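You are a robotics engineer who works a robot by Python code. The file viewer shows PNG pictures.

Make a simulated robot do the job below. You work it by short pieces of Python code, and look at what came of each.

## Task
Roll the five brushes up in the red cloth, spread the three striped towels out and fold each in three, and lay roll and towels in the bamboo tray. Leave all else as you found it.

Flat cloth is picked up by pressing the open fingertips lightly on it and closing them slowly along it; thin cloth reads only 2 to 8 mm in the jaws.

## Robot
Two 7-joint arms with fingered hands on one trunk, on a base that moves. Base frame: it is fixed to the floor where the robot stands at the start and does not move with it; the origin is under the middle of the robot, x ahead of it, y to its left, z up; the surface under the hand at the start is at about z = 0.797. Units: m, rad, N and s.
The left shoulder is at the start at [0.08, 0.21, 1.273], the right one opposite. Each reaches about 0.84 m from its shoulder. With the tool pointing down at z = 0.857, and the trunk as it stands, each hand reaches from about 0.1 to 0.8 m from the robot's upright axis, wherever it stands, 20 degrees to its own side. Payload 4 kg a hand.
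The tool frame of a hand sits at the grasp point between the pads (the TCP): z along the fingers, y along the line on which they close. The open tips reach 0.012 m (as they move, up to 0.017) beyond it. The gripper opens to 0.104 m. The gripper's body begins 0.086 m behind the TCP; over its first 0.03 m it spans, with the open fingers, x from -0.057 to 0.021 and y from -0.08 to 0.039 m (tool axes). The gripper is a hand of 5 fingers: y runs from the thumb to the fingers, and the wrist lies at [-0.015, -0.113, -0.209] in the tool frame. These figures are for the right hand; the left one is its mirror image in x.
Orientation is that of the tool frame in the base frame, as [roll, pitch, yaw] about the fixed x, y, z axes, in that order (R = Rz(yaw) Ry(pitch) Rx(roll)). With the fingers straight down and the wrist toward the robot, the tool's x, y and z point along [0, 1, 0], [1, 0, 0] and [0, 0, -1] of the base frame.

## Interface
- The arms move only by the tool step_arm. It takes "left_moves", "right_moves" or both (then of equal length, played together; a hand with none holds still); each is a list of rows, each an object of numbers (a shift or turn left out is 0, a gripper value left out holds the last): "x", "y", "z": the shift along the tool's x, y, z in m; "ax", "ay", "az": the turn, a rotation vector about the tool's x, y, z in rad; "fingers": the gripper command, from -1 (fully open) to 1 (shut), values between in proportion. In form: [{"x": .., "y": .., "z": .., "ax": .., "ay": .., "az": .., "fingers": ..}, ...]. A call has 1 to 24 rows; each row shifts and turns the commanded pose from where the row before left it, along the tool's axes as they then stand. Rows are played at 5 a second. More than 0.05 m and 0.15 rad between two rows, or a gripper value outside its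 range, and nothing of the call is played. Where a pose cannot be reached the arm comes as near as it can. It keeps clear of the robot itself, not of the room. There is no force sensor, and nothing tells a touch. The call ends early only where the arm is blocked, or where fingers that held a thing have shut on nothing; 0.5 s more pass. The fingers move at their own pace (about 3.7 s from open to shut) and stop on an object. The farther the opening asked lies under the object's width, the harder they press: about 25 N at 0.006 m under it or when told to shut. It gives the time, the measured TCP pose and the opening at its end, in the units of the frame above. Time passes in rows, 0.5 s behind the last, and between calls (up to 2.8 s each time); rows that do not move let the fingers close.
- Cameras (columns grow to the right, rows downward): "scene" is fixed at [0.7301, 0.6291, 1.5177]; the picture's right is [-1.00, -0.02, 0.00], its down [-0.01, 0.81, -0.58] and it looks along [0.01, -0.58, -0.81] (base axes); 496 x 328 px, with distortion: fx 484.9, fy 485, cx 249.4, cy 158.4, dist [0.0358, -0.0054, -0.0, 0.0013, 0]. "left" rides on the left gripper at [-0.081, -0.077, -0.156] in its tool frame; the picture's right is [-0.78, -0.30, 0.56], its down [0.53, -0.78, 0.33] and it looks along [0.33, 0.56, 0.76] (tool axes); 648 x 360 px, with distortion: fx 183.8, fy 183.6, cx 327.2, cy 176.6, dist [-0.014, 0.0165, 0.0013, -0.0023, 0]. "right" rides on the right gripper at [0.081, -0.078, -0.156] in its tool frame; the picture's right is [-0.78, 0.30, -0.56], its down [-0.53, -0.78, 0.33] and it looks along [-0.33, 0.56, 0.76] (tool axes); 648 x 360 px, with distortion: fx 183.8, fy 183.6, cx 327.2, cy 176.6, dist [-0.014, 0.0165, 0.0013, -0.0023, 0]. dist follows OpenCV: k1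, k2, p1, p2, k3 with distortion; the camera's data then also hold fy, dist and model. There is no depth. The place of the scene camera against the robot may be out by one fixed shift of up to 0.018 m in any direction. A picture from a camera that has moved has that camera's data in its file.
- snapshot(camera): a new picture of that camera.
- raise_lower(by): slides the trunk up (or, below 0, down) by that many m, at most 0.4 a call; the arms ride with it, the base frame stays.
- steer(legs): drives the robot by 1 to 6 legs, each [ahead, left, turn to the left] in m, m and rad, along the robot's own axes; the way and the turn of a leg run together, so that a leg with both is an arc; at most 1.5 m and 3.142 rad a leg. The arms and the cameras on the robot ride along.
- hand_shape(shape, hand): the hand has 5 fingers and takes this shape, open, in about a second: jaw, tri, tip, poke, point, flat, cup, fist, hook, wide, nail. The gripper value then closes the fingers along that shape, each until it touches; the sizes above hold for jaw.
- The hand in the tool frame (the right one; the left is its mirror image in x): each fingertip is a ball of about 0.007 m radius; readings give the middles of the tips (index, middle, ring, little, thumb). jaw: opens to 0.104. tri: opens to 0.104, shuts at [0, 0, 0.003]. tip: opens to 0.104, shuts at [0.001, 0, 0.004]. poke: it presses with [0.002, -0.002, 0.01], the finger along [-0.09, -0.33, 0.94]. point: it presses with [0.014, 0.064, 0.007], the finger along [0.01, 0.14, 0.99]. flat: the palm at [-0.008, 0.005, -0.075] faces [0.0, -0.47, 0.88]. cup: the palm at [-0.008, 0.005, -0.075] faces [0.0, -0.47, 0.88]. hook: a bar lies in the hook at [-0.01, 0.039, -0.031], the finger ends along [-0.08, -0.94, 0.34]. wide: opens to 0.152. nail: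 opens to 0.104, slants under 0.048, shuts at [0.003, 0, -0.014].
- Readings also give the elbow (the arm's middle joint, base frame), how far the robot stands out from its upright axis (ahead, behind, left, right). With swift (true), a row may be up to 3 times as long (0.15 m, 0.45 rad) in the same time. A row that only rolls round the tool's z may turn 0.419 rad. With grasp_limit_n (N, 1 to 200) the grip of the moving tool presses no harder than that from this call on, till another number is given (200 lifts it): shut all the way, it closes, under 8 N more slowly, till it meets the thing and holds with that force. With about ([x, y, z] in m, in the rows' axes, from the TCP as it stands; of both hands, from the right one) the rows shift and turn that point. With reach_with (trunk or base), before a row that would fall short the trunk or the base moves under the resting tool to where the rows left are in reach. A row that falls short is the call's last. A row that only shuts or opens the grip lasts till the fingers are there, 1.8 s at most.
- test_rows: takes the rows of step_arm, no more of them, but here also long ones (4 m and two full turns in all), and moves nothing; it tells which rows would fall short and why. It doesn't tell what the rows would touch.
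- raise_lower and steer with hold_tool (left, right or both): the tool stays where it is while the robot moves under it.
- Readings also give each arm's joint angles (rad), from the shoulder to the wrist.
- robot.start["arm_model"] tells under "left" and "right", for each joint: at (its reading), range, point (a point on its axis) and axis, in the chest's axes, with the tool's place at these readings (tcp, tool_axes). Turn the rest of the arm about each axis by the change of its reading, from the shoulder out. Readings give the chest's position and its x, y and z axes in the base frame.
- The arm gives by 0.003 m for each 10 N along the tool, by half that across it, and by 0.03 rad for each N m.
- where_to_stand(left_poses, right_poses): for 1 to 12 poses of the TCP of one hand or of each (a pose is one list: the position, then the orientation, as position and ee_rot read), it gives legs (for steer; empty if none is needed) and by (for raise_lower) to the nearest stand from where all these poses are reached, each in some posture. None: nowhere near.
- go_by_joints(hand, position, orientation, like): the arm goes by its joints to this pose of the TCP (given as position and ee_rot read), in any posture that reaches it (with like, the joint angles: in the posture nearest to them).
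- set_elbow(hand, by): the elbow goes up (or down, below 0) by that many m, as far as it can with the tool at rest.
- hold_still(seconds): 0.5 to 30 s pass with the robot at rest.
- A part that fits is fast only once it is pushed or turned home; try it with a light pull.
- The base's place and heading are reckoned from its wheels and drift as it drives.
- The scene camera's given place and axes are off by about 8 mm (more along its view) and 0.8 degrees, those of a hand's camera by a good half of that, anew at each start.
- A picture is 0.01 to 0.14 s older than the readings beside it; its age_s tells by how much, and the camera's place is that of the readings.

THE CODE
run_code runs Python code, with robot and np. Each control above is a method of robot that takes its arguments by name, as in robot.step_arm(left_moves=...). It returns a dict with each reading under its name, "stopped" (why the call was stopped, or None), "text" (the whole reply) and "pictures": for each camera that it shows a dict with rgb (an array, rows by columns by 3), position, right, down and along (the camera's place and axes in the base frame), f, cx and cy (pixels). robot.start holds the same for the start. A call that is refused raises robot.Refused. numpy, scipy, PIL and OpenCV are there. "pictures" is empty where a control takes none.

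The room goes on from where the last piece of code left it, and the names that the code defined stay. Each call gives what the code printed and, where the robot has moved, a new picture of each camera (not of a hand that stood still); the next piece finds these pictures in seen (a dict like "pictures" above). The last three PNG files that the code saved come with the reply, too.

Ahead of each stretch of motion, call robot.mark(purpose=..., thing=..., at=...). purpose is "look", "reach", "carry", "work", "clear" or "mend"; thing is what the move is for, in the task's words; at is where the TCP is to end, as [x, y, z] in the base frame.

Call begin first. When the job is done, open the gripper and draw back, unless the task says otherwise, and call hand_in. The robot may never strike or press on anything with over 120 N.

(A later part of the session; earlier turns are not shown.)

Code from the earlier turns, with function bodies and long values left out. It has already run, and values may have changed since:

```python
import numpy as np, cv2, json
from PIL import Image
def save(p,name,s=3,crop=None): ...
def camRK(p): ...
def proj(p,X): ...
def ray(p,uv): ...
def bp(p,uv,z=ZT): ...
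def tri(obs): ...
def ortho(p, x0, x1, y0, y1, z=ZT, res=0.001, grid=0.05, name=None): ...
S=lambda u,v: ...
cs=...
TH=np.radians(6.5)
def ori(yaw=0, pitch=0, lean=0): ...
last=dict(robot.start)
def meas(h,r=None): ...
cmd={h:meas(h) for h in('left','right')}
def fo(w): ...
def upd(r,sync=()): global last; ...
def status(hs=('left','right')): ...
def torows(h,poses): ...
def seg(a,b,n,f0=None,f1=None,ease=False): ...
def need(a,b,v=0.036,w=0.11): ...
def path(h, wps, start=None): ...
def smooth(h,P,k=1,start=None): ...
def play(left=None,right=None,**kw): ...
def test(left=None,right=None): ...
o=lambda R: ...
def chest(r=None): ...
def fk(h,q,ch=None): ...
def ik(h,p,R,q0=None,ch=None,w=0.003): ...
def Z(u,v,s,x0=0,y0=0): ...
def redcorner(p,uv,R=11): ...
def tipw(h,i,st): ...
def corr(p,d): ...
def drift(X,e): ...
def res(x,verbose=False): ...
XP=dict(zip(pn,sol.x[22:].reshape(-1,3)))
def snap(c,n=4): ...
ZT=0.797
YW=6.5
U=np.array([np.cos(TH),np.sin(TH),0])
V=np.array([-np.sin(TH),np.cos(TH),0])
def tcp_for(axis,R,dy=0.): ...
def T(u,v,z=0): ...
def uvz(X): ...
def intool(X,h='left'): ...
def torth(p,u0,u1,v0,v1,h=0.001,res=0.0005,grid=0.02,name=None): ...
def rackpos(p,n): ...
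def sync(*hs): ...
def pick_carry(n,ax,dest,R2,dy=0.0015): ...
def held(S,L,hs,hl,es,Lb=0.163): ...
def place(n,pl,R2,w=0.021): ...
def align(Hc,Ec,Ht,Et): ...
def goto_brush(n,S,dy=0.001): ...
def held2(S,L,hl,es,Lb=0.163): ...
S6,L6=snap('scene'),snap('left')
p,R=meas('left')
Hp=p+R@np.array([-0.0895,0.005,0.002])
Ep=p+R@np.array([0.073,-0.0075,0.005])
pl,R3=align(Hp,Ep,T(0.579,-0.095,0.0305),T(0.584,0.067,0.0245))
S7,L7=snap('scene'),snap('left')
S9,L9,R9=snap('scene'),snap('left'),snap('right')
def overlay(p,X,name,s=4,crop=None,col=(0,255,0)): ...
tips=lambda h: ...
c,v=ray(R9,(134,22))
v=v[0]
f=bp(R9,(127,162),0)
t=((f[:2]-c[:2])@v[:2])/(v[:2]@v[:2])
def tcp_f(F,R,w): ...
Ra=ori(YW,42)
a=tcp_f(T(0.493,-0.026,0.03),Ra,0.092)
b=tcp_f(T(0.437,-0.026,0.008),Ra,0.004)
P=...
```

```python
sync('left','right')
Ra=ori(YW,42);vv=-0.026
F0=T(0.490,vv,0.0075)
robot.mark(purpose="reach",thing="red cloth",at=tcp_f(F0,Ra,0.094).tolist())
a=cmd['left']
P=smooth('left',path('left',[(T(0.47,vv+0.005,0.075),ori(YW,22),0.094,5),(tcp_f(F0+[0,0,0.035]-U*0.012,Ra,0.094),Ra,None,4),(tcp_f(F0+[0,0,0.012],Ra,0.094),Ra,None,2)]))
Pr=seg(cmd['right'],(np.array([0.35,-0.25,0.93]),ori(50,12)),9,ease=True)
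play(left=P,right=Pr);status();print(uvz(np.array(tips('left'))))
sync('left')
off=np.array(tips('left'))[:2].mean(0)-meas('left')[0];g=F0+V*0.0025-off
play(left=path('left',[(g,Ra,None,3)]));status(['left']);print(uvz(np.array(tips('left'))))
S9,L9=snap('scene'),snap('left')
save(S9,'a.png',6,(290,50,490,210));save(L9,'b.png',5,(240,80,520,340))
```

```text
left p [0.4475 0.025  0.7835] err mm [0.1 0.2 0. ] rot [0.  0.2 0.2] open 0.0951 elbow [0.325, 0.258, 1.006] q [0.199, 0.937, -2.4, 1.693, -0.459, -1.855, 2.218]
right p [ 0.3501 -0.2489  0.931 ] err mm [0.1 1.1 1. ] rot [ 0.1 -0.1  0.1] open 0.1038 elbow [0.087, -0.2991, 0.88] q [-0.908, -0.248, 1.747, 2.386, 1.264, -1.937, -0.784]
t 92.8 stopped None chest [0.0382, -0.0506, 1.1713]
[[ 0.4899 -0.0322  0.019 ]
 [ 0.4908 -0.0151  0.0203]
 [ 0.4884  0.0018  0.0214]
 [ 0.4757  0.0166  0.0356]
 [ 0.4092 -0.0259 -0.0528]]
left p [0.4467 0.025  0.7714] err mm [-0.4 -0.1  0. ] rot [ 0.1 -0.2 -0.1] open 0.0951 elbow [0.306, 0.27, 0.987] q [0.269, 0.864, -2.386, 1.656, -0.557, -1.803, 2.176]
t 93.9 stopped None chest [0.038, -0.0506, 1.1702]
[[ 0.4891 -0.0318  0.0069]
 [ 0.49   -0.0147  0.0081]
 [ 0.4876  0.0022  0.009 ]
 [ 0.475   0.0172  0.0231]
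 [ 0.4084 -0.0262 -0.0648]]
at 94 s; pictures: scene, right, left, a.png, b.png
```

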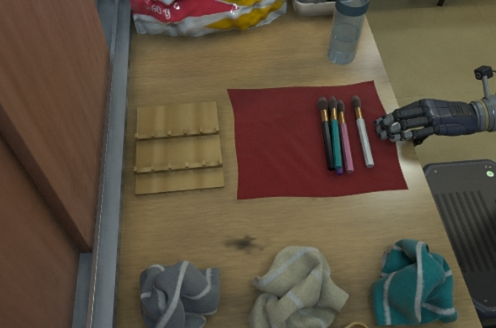

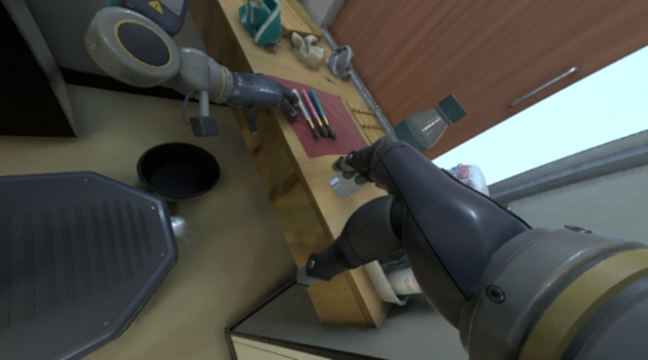

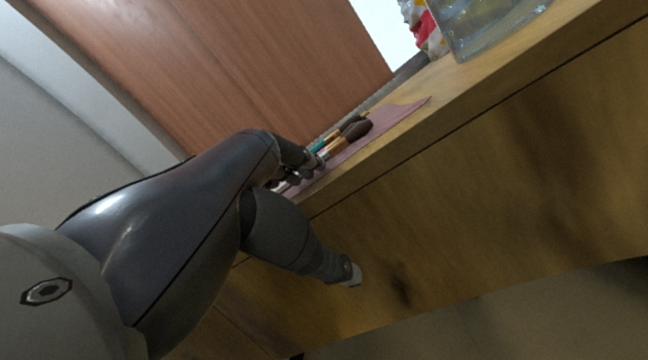

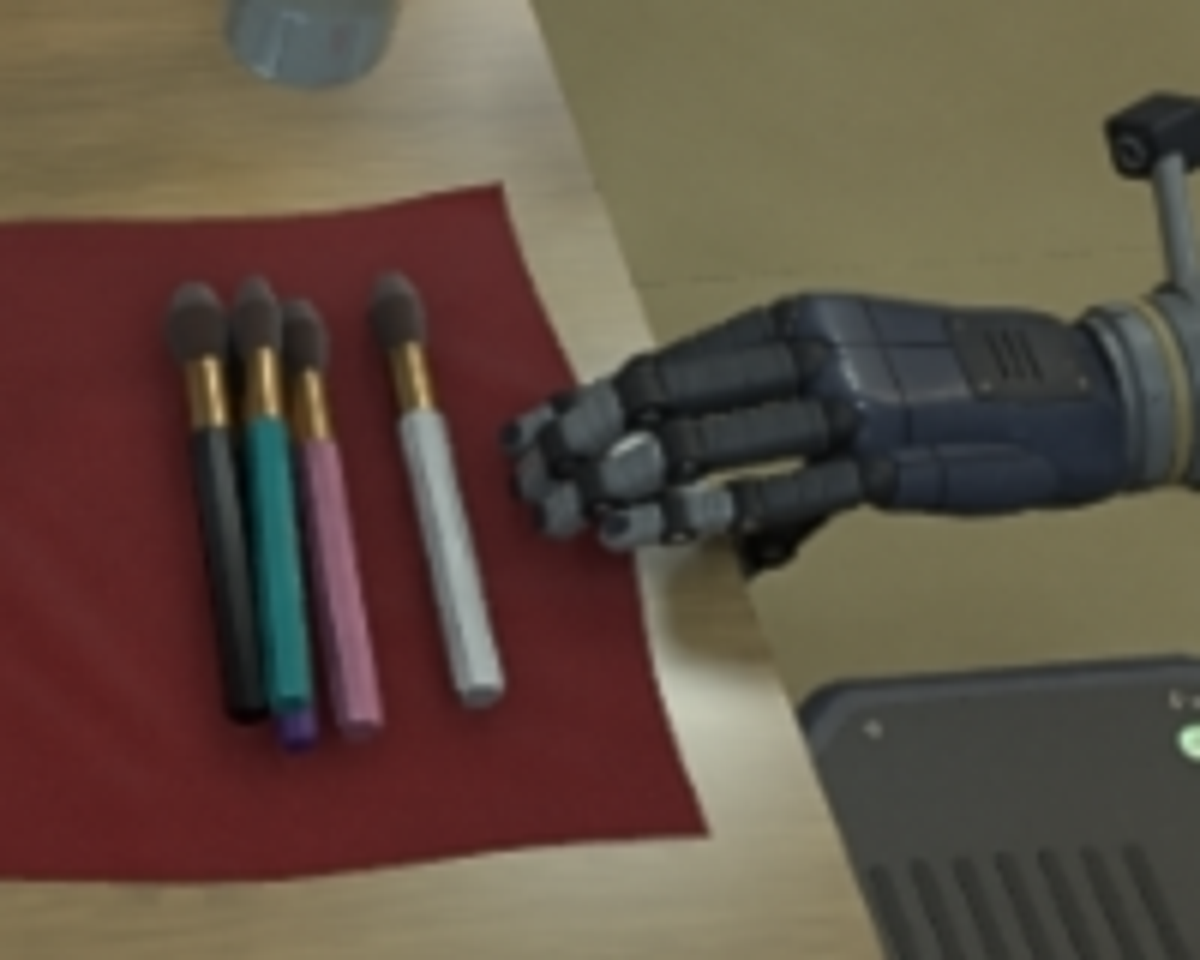

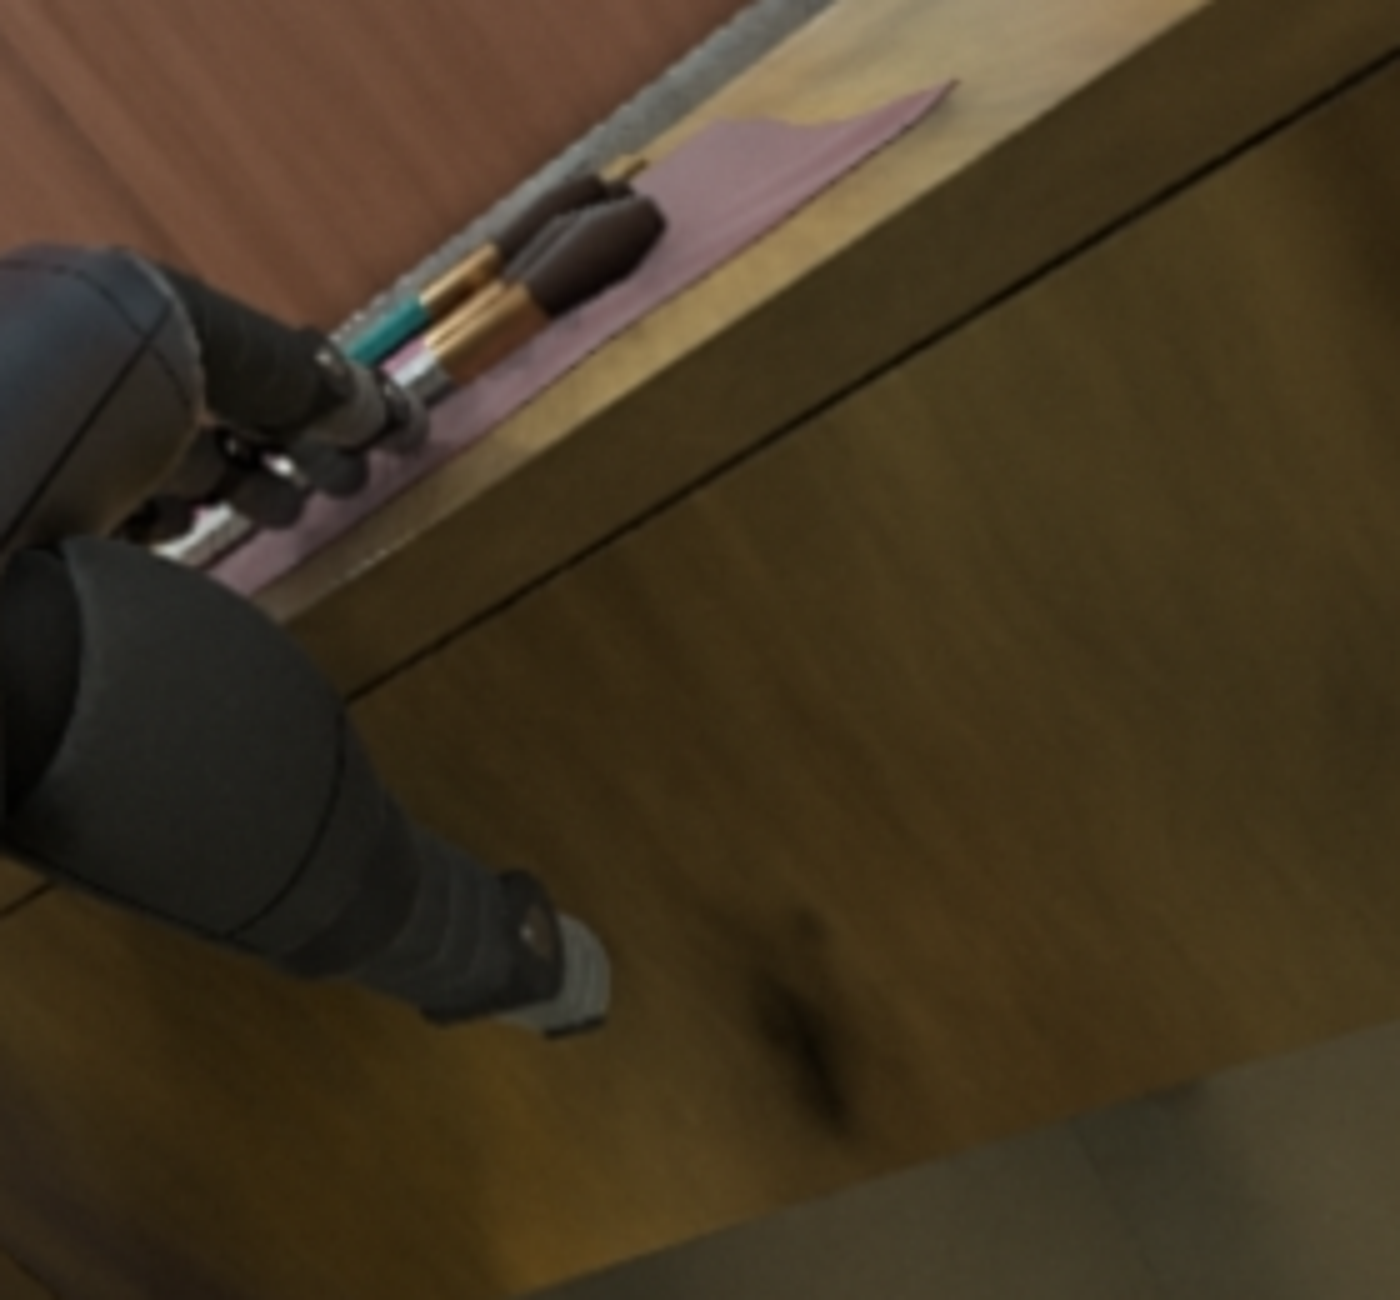

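```python
robot.mark(purpose="work",thing="red cloth",at=T(0.42,vv,0).tolist())
ft0=np.array(last['left_fingertips'])
p,R=cmd['left'];g=p-[0,0,0.0025]
play(left=[(g,R,None)]);status(['left']);print(uvz(np.array(tips('left'))),(np.array(last['left_fingertips'])-ft0)*1000)
play(left=seg((g,R),(g-U*0.026,R),5));status(['left']);print(uvz(np.array(tips('left'))),(np.array(last['left_fingertips'])-ft0)*1000)
S9,L9=snap('scene'),snap('left')
save(S9,'a.png',6,(290,50,490,210));save(L9,'b.png',5,(240,80,520,340))
```

```text
left p [0.4465 0.025  0.7697] err mm [-0.6 -0.1  0.8] rot [-0.1 -0.1 -0.1] open 0.0954 elbow [0.3, 0.273, 0.982] q [0.291, 0.84, -2.381, 1.642, -0.588, -1.789, 2.159]
t 94.9 stopped None chest [0.0378, -0.0507, 1.1713]
[[ 0.4894 -0.0316  0.0071]
 [ 0.4892 -0.0149  0.0066]
 [ 0.4873  0.0022  0.0075]
 [ 0.4746  0.0172  0.0215]
 [ 0.4083 -0.0262 -0.0666]] [[ 0.2  1.6 -0.9]
 [-0.2 -0.3 -0.4]
 [ 0.   0.   0. ]
 [ 0.   0.   0. ]
 [ 0.   0.   0. ]]
left p [0.4215 0.0228 0.7697] err mm [0.2 0.6 0.8] rot [-0.2 -0.2 -0.1] open 0.0933 elbow [0.263, 0.285, 0.955] q [0.419, 0.716, -2.4, 1.669, -0.756, -1.78, 2.058]
t 96.4 stopped None chest [0.0377, -0.0505, 1.1716]
[[ 0.4643 -0.0309  0.0072]
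 [ 0.4643 -0.0136  0.0074]
 [ 0.4622  0.0029  0.0076]
 [ 0.4495  0.0178  0.0215]
 [ 0.3833 -0.0255 -0.0667]] [[ 0.2  1.6 -0.9]
 [ 0.4  0.3 -0.8]
 [ 0.   0.   0. ]
 [ 0.   0.   0. ]
 [ 0.   0.   0. ]]
at 97 s; pictures: scene, left, a.png, b.png
```

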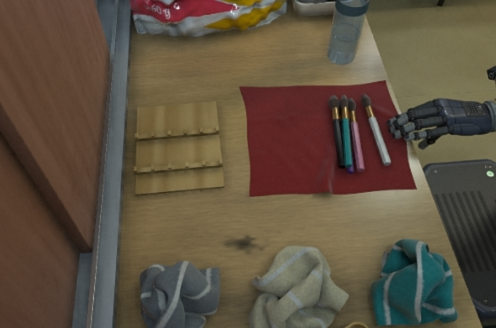

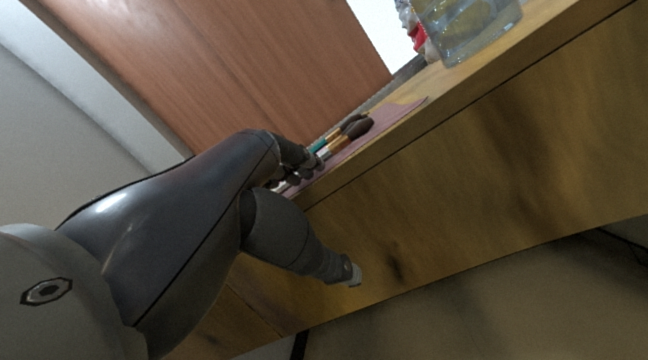

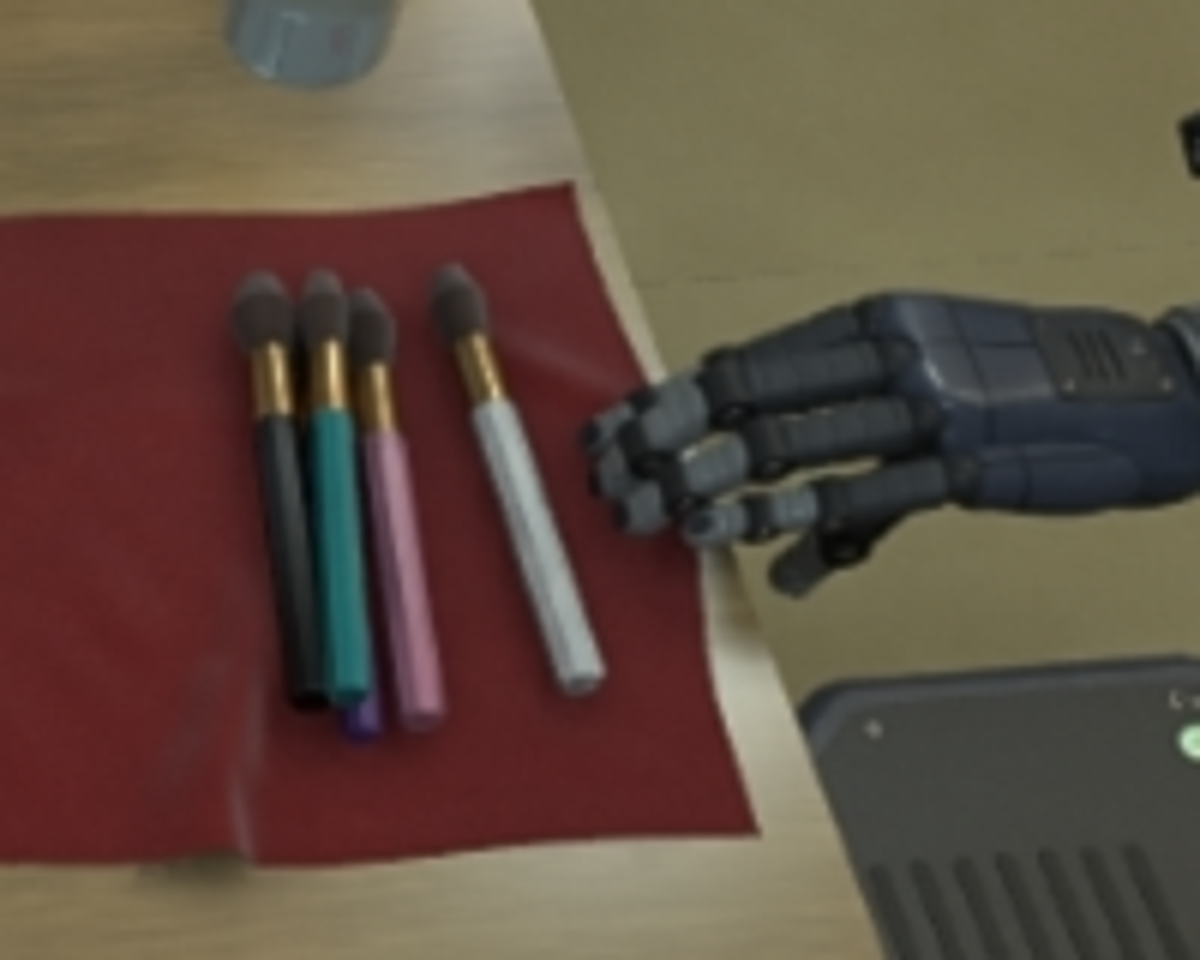

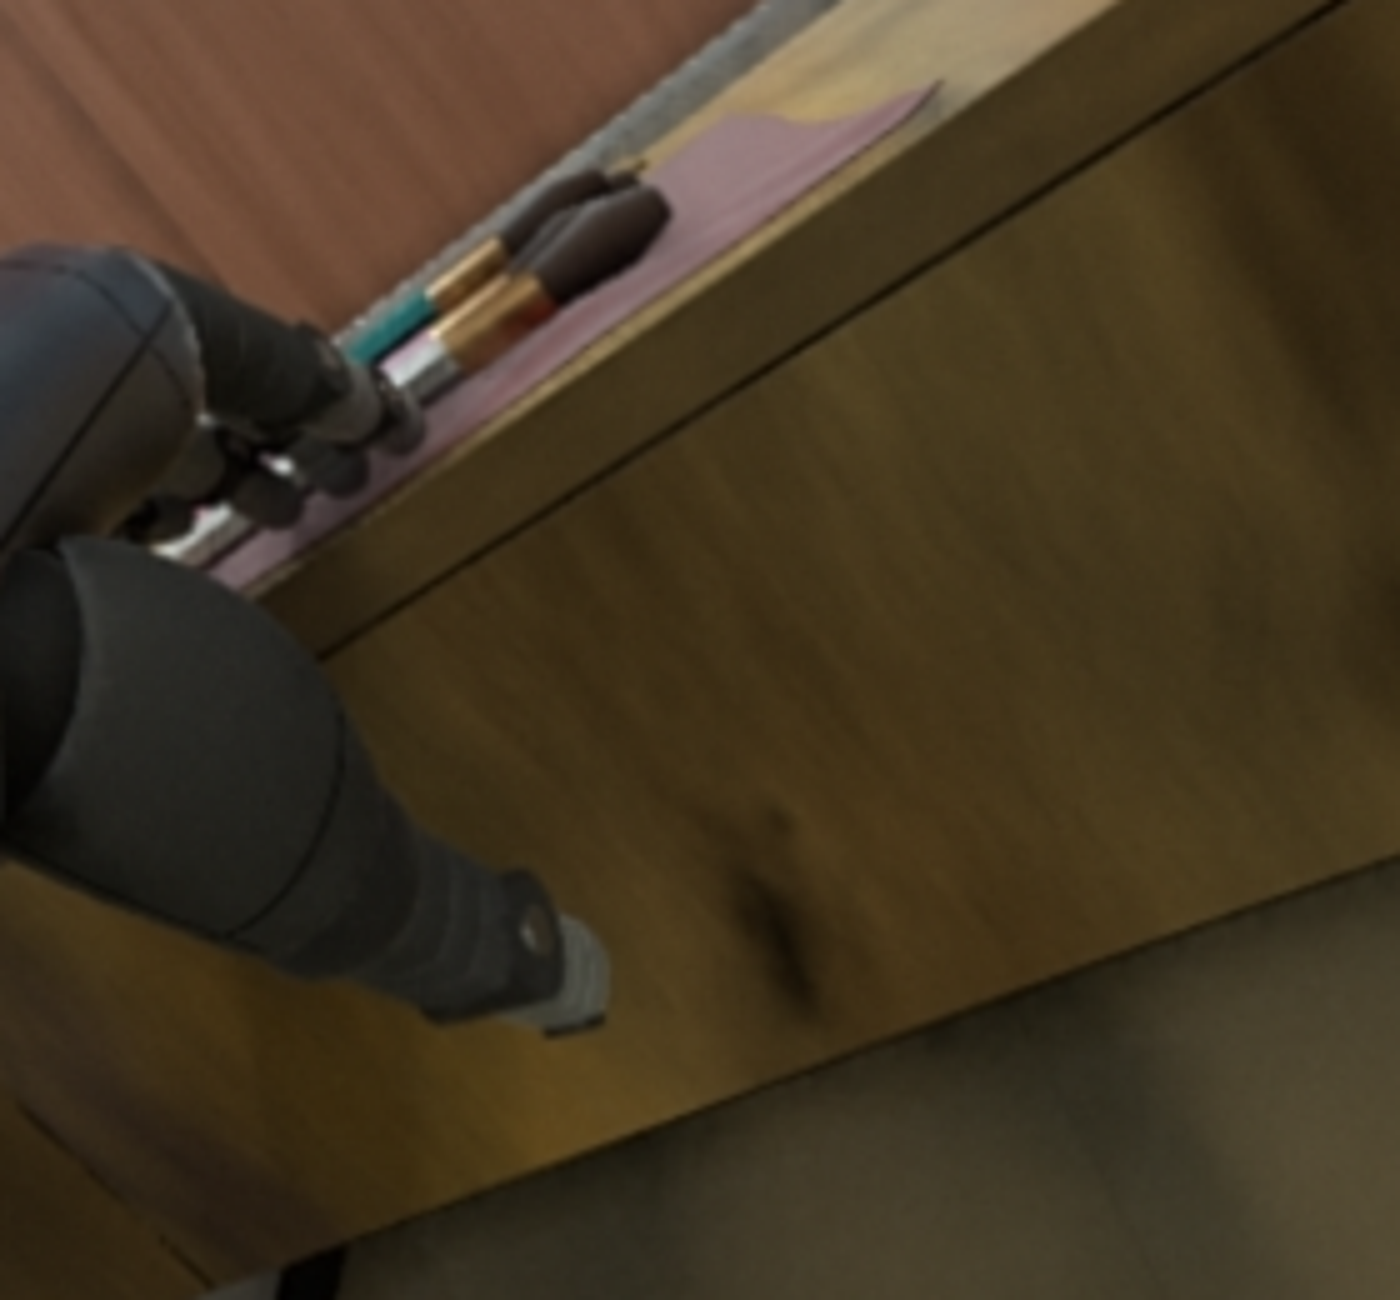

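```python
p,R=cmd['left'];g=p-U*0.027+V*0.001
P=seg((p,R),(g,R),6)
F=T(0.4385,vv+0.002,0.0105)
ws=np.linspace(0.090,0.034,10)
P+=[(g+[0,0,0.004],R,None)]+[(tcp_f(F+[0,0,0.001],R,w),R,fo(w)) for w in ws]
play(left=P,grasp_limit_n=20);status(['left']);print(uvz(np.array(tips('left'))))
S9,L9,R9=snap('scene'),snap('left'),snap('right')
save(S9,'a.png',6,(290,50,490,210));save(L9,'b.png',5,(240,60,520,320));save(R9,'c.png',8,(200,40,380,190))
```

```text
left p [0.4172 0.0241 0.7958] err mm [-1.   0.6  0.3] rot [ 0.2 -0.1 -0.1] open 0.0342 elbow [0.26, 0.295, 0.958] q [0.464, 0.731, -2.393, 1.777, -0.773, -1.803, 1.972]
t 103.6 stopped None chest [0.0379, -0.0505, 1.1711]
[[ 0.4366 -0.0295  0.0111]
 [ 0.4382 -0.0125  0.012 ]
 [ 0.4348  0.0043  0.0161]
 [ 0.4296  0.02    0.0257]
 [ 0.4009 -0.0233 -0.0191]]
at 104 s; pictures: scene, left, a.png, b.png, c.png
```

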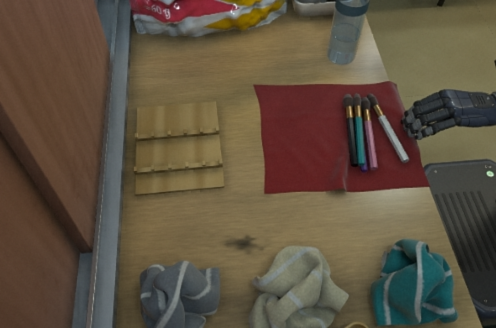

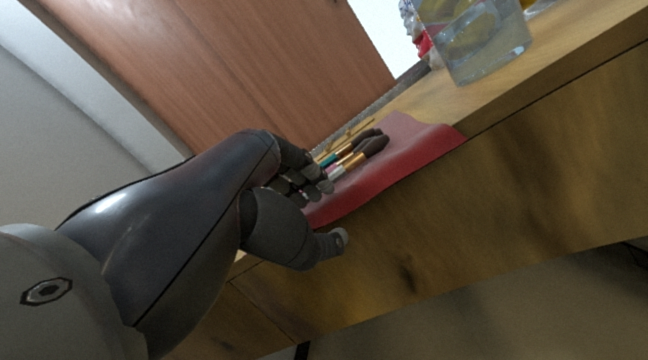

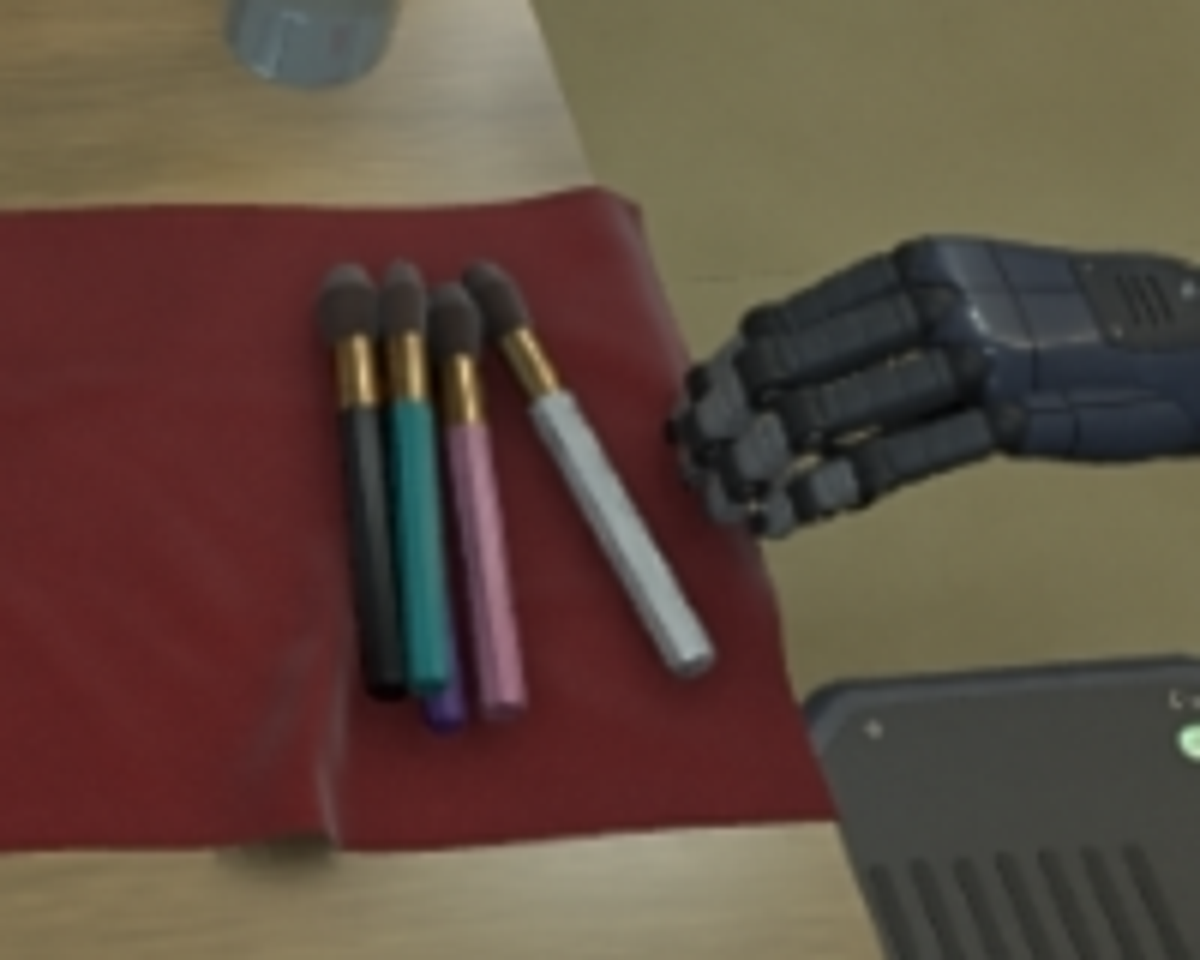

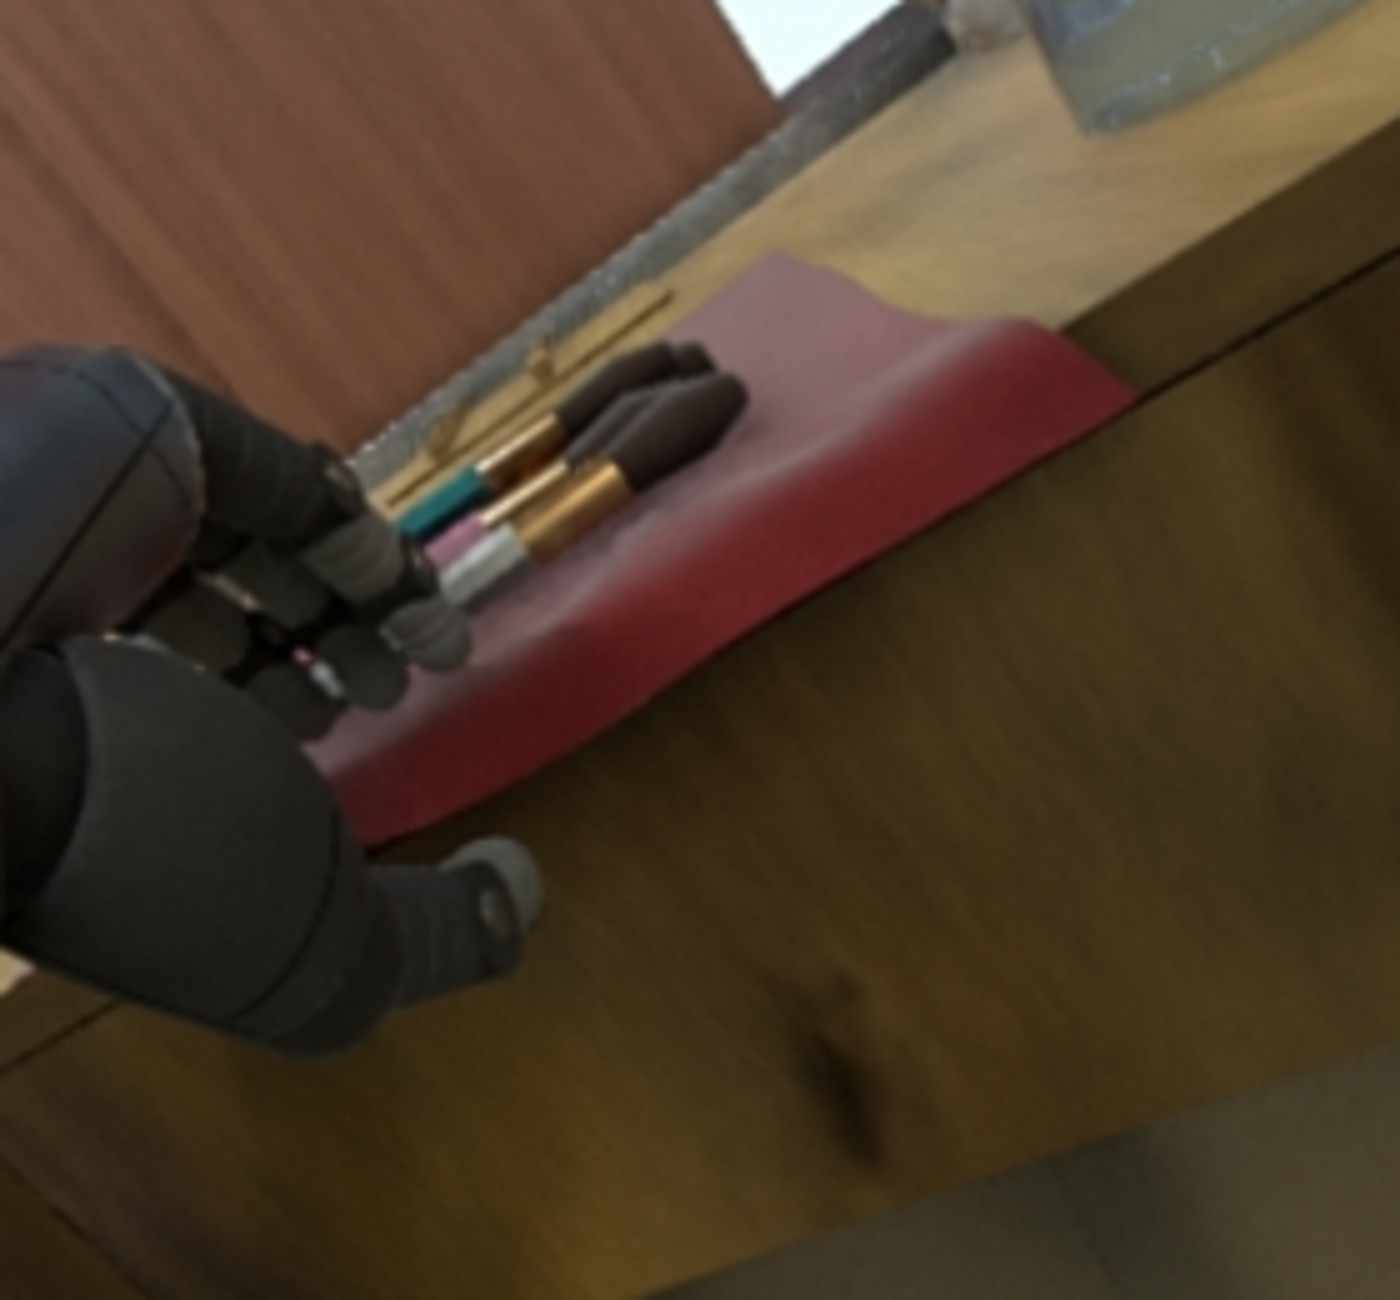

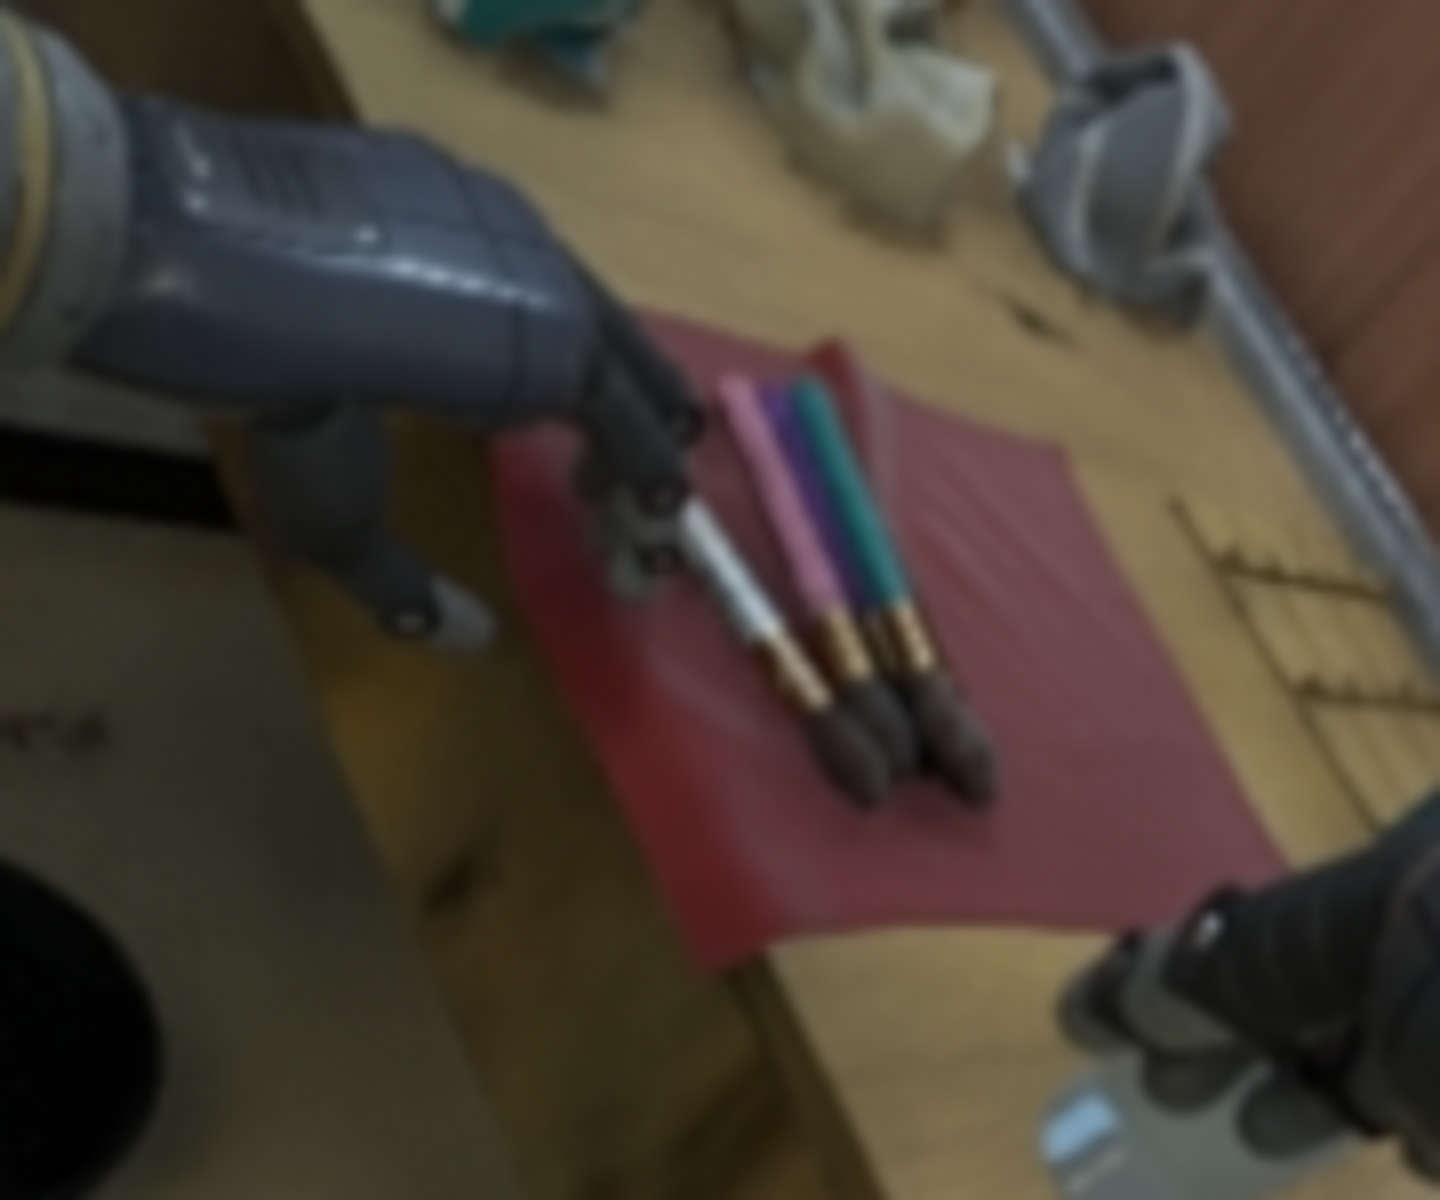

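```python
def onv(p,uv,v0):
    c,v=ray(p,uv);t=(v0-c@V)/(v@V);return uvz(c+v*t[:,None])
eL=[Z(*q,5,240,60) for q in[(380,845),(450,815),(520,780),(600,733),(700,665),(850,565),(1138,395)]]
eR=[Z(*q,8,200,40) for q in[(493,450),(503,530),(520,600),(560,690),(620,800),(707,970)]]
c2,v2=ray(R9,np.array([np.interp(np.linspace(0,5,200),range(6),[q[i] for q in eR]) for i in(0,1)]).T)
for q in eL:
    c1,v1=ray(L9,q);v1=v1[0];n=np.cross(v1,v2);d=np.abs(n@(c2-c1))/np.linalg.norm(n,axis=1);k=d.argmin()
    t=np.linalg.lstsq(np.c_[v1,-v2[k]],c2-c1,rcond=None)[0];print(uvz(c1+t[0]*v1),d[k].round(4))
print(onv(L9,eL[:4],-0.023))
print('white',uvz(bp(S9,[Z(690,658,6,290,50),Z(552,400,6,290,50),Z(483,275,6,290,50)],ZT+0.008)))
print('black',uvz(bp(S9,[Z(388,688,6,290,50),Z(360,410,6,290,50)],ZT+0.008)),'pink',uvz(bp(S9,[Z(505,708,6,290,50),Z(468,428,6,290,50)],ZT+0.008)))
```

```text
[ 0.4174  0.0001 -0.0115] 0.0002
[ 0.4143 -0.0176 -0.012 ] 0.0001
[ 0.4143 -0.0331 -0.0128] 0.0
[ 0.4139 -0.0507 -0.0125] 0.0001
[ 0.414  -0.0719 -0.0109] 0.0001
[ 0.4144 -0.1002 -0.0091] 0.0003
[ 0.4177 -0.1456 -0.0104] 0.0004
[[ 0.3819 -0.023   0.0049]
 [ 0.4044 -0.023  -0.0072]
 [ 0.4377 -0.023  -0.0242]
 [ 0.5028 -0.023  -0.0554]]
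white [[ 0.4608  0.0538  0.008 ]
 [ 0.4763 -0.0493  0.008 ]
 [ 0.4853 -0.1045  0.008 ]]
black [[ 0.5536  0.0566  0.008 ]
 [ 0.5385 -0.0506  0.008 ]] pink [[ 0.5206  0.0668  0.008 ]
 [ 0.5058 -0.0402  0.008 ]]
at 104 s; pictures: none, as the robot has not moved
```

```python
def tcp_t(Tm,R,w): return Tm-R@np.array([0,-(w/2+0.0078),0.003])
sync('left');Rb=ori(YW,49);v1=-0.0235
P=path('left',[(tcp_t(T(0.402,v1,-0.0255),Rb,0.036),Rb,0.036,2),(tcp_t(T(0.4208,v1,-0.026),Rb,0.036),Rb,None,3)])
for w in (0.031,0.026,0.021,0.016,0.011,0.006,0.002):
    hh=0.0125-(w+0.0145)*np.sin(np.radians(49))
    P.append((tcp_t(T(0.4212,v1,hh),Rb,w),Rb,fo(w)))
P+=[(P[-1][0],Rb,1.0)]*2
test(left=P)
play(left=P,grasp_limit_n=20);status(['left']);print(uvz(np.array(tips('left'))))
S9,L9,R9=snap('scene'),snap('left'),snap('right')
save(S9,'a.png',6,(290,50,490,210));save(L9,'b.png',5,(240,60,520,320));save(R9,'c.png',8,(200,40,380,190))
```

```text
every row is in reach
left fingertips at the last pose, as now bent (base frame): [[0.443, 0.021, 0.82], [0.442, 0.038, 0.821], [0.438, 0.053, 0.824], [0.428, 0.068, 0.834], [0.412, 0.023, 0.785]]
left p [0.425  0.0247 0.8056] err mm [ 0.4 -0.  -0.1] rot [-0.1  0.1 -0. ] open 0.0 elbow [0.244, 0.296, 0.946] q [0.515, 0.674, -2.409, 1.709, -0.949, -1.796, 1.957]
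t 107.5 stopped None chest [0.0379, -0.0505, 1.1711]
[[ 0.43   -0.0304  0.0079]
 [ 0.4309 -0.0109  0.0085]
 [ 0.4257  0.003   0.008 ]
 [ 0.4168  0.0199  0.0174]
 [ 0.426  -0.021   0.0028]]
at 109 s; pictures: scene, left, a.png, b.png, c.png
```

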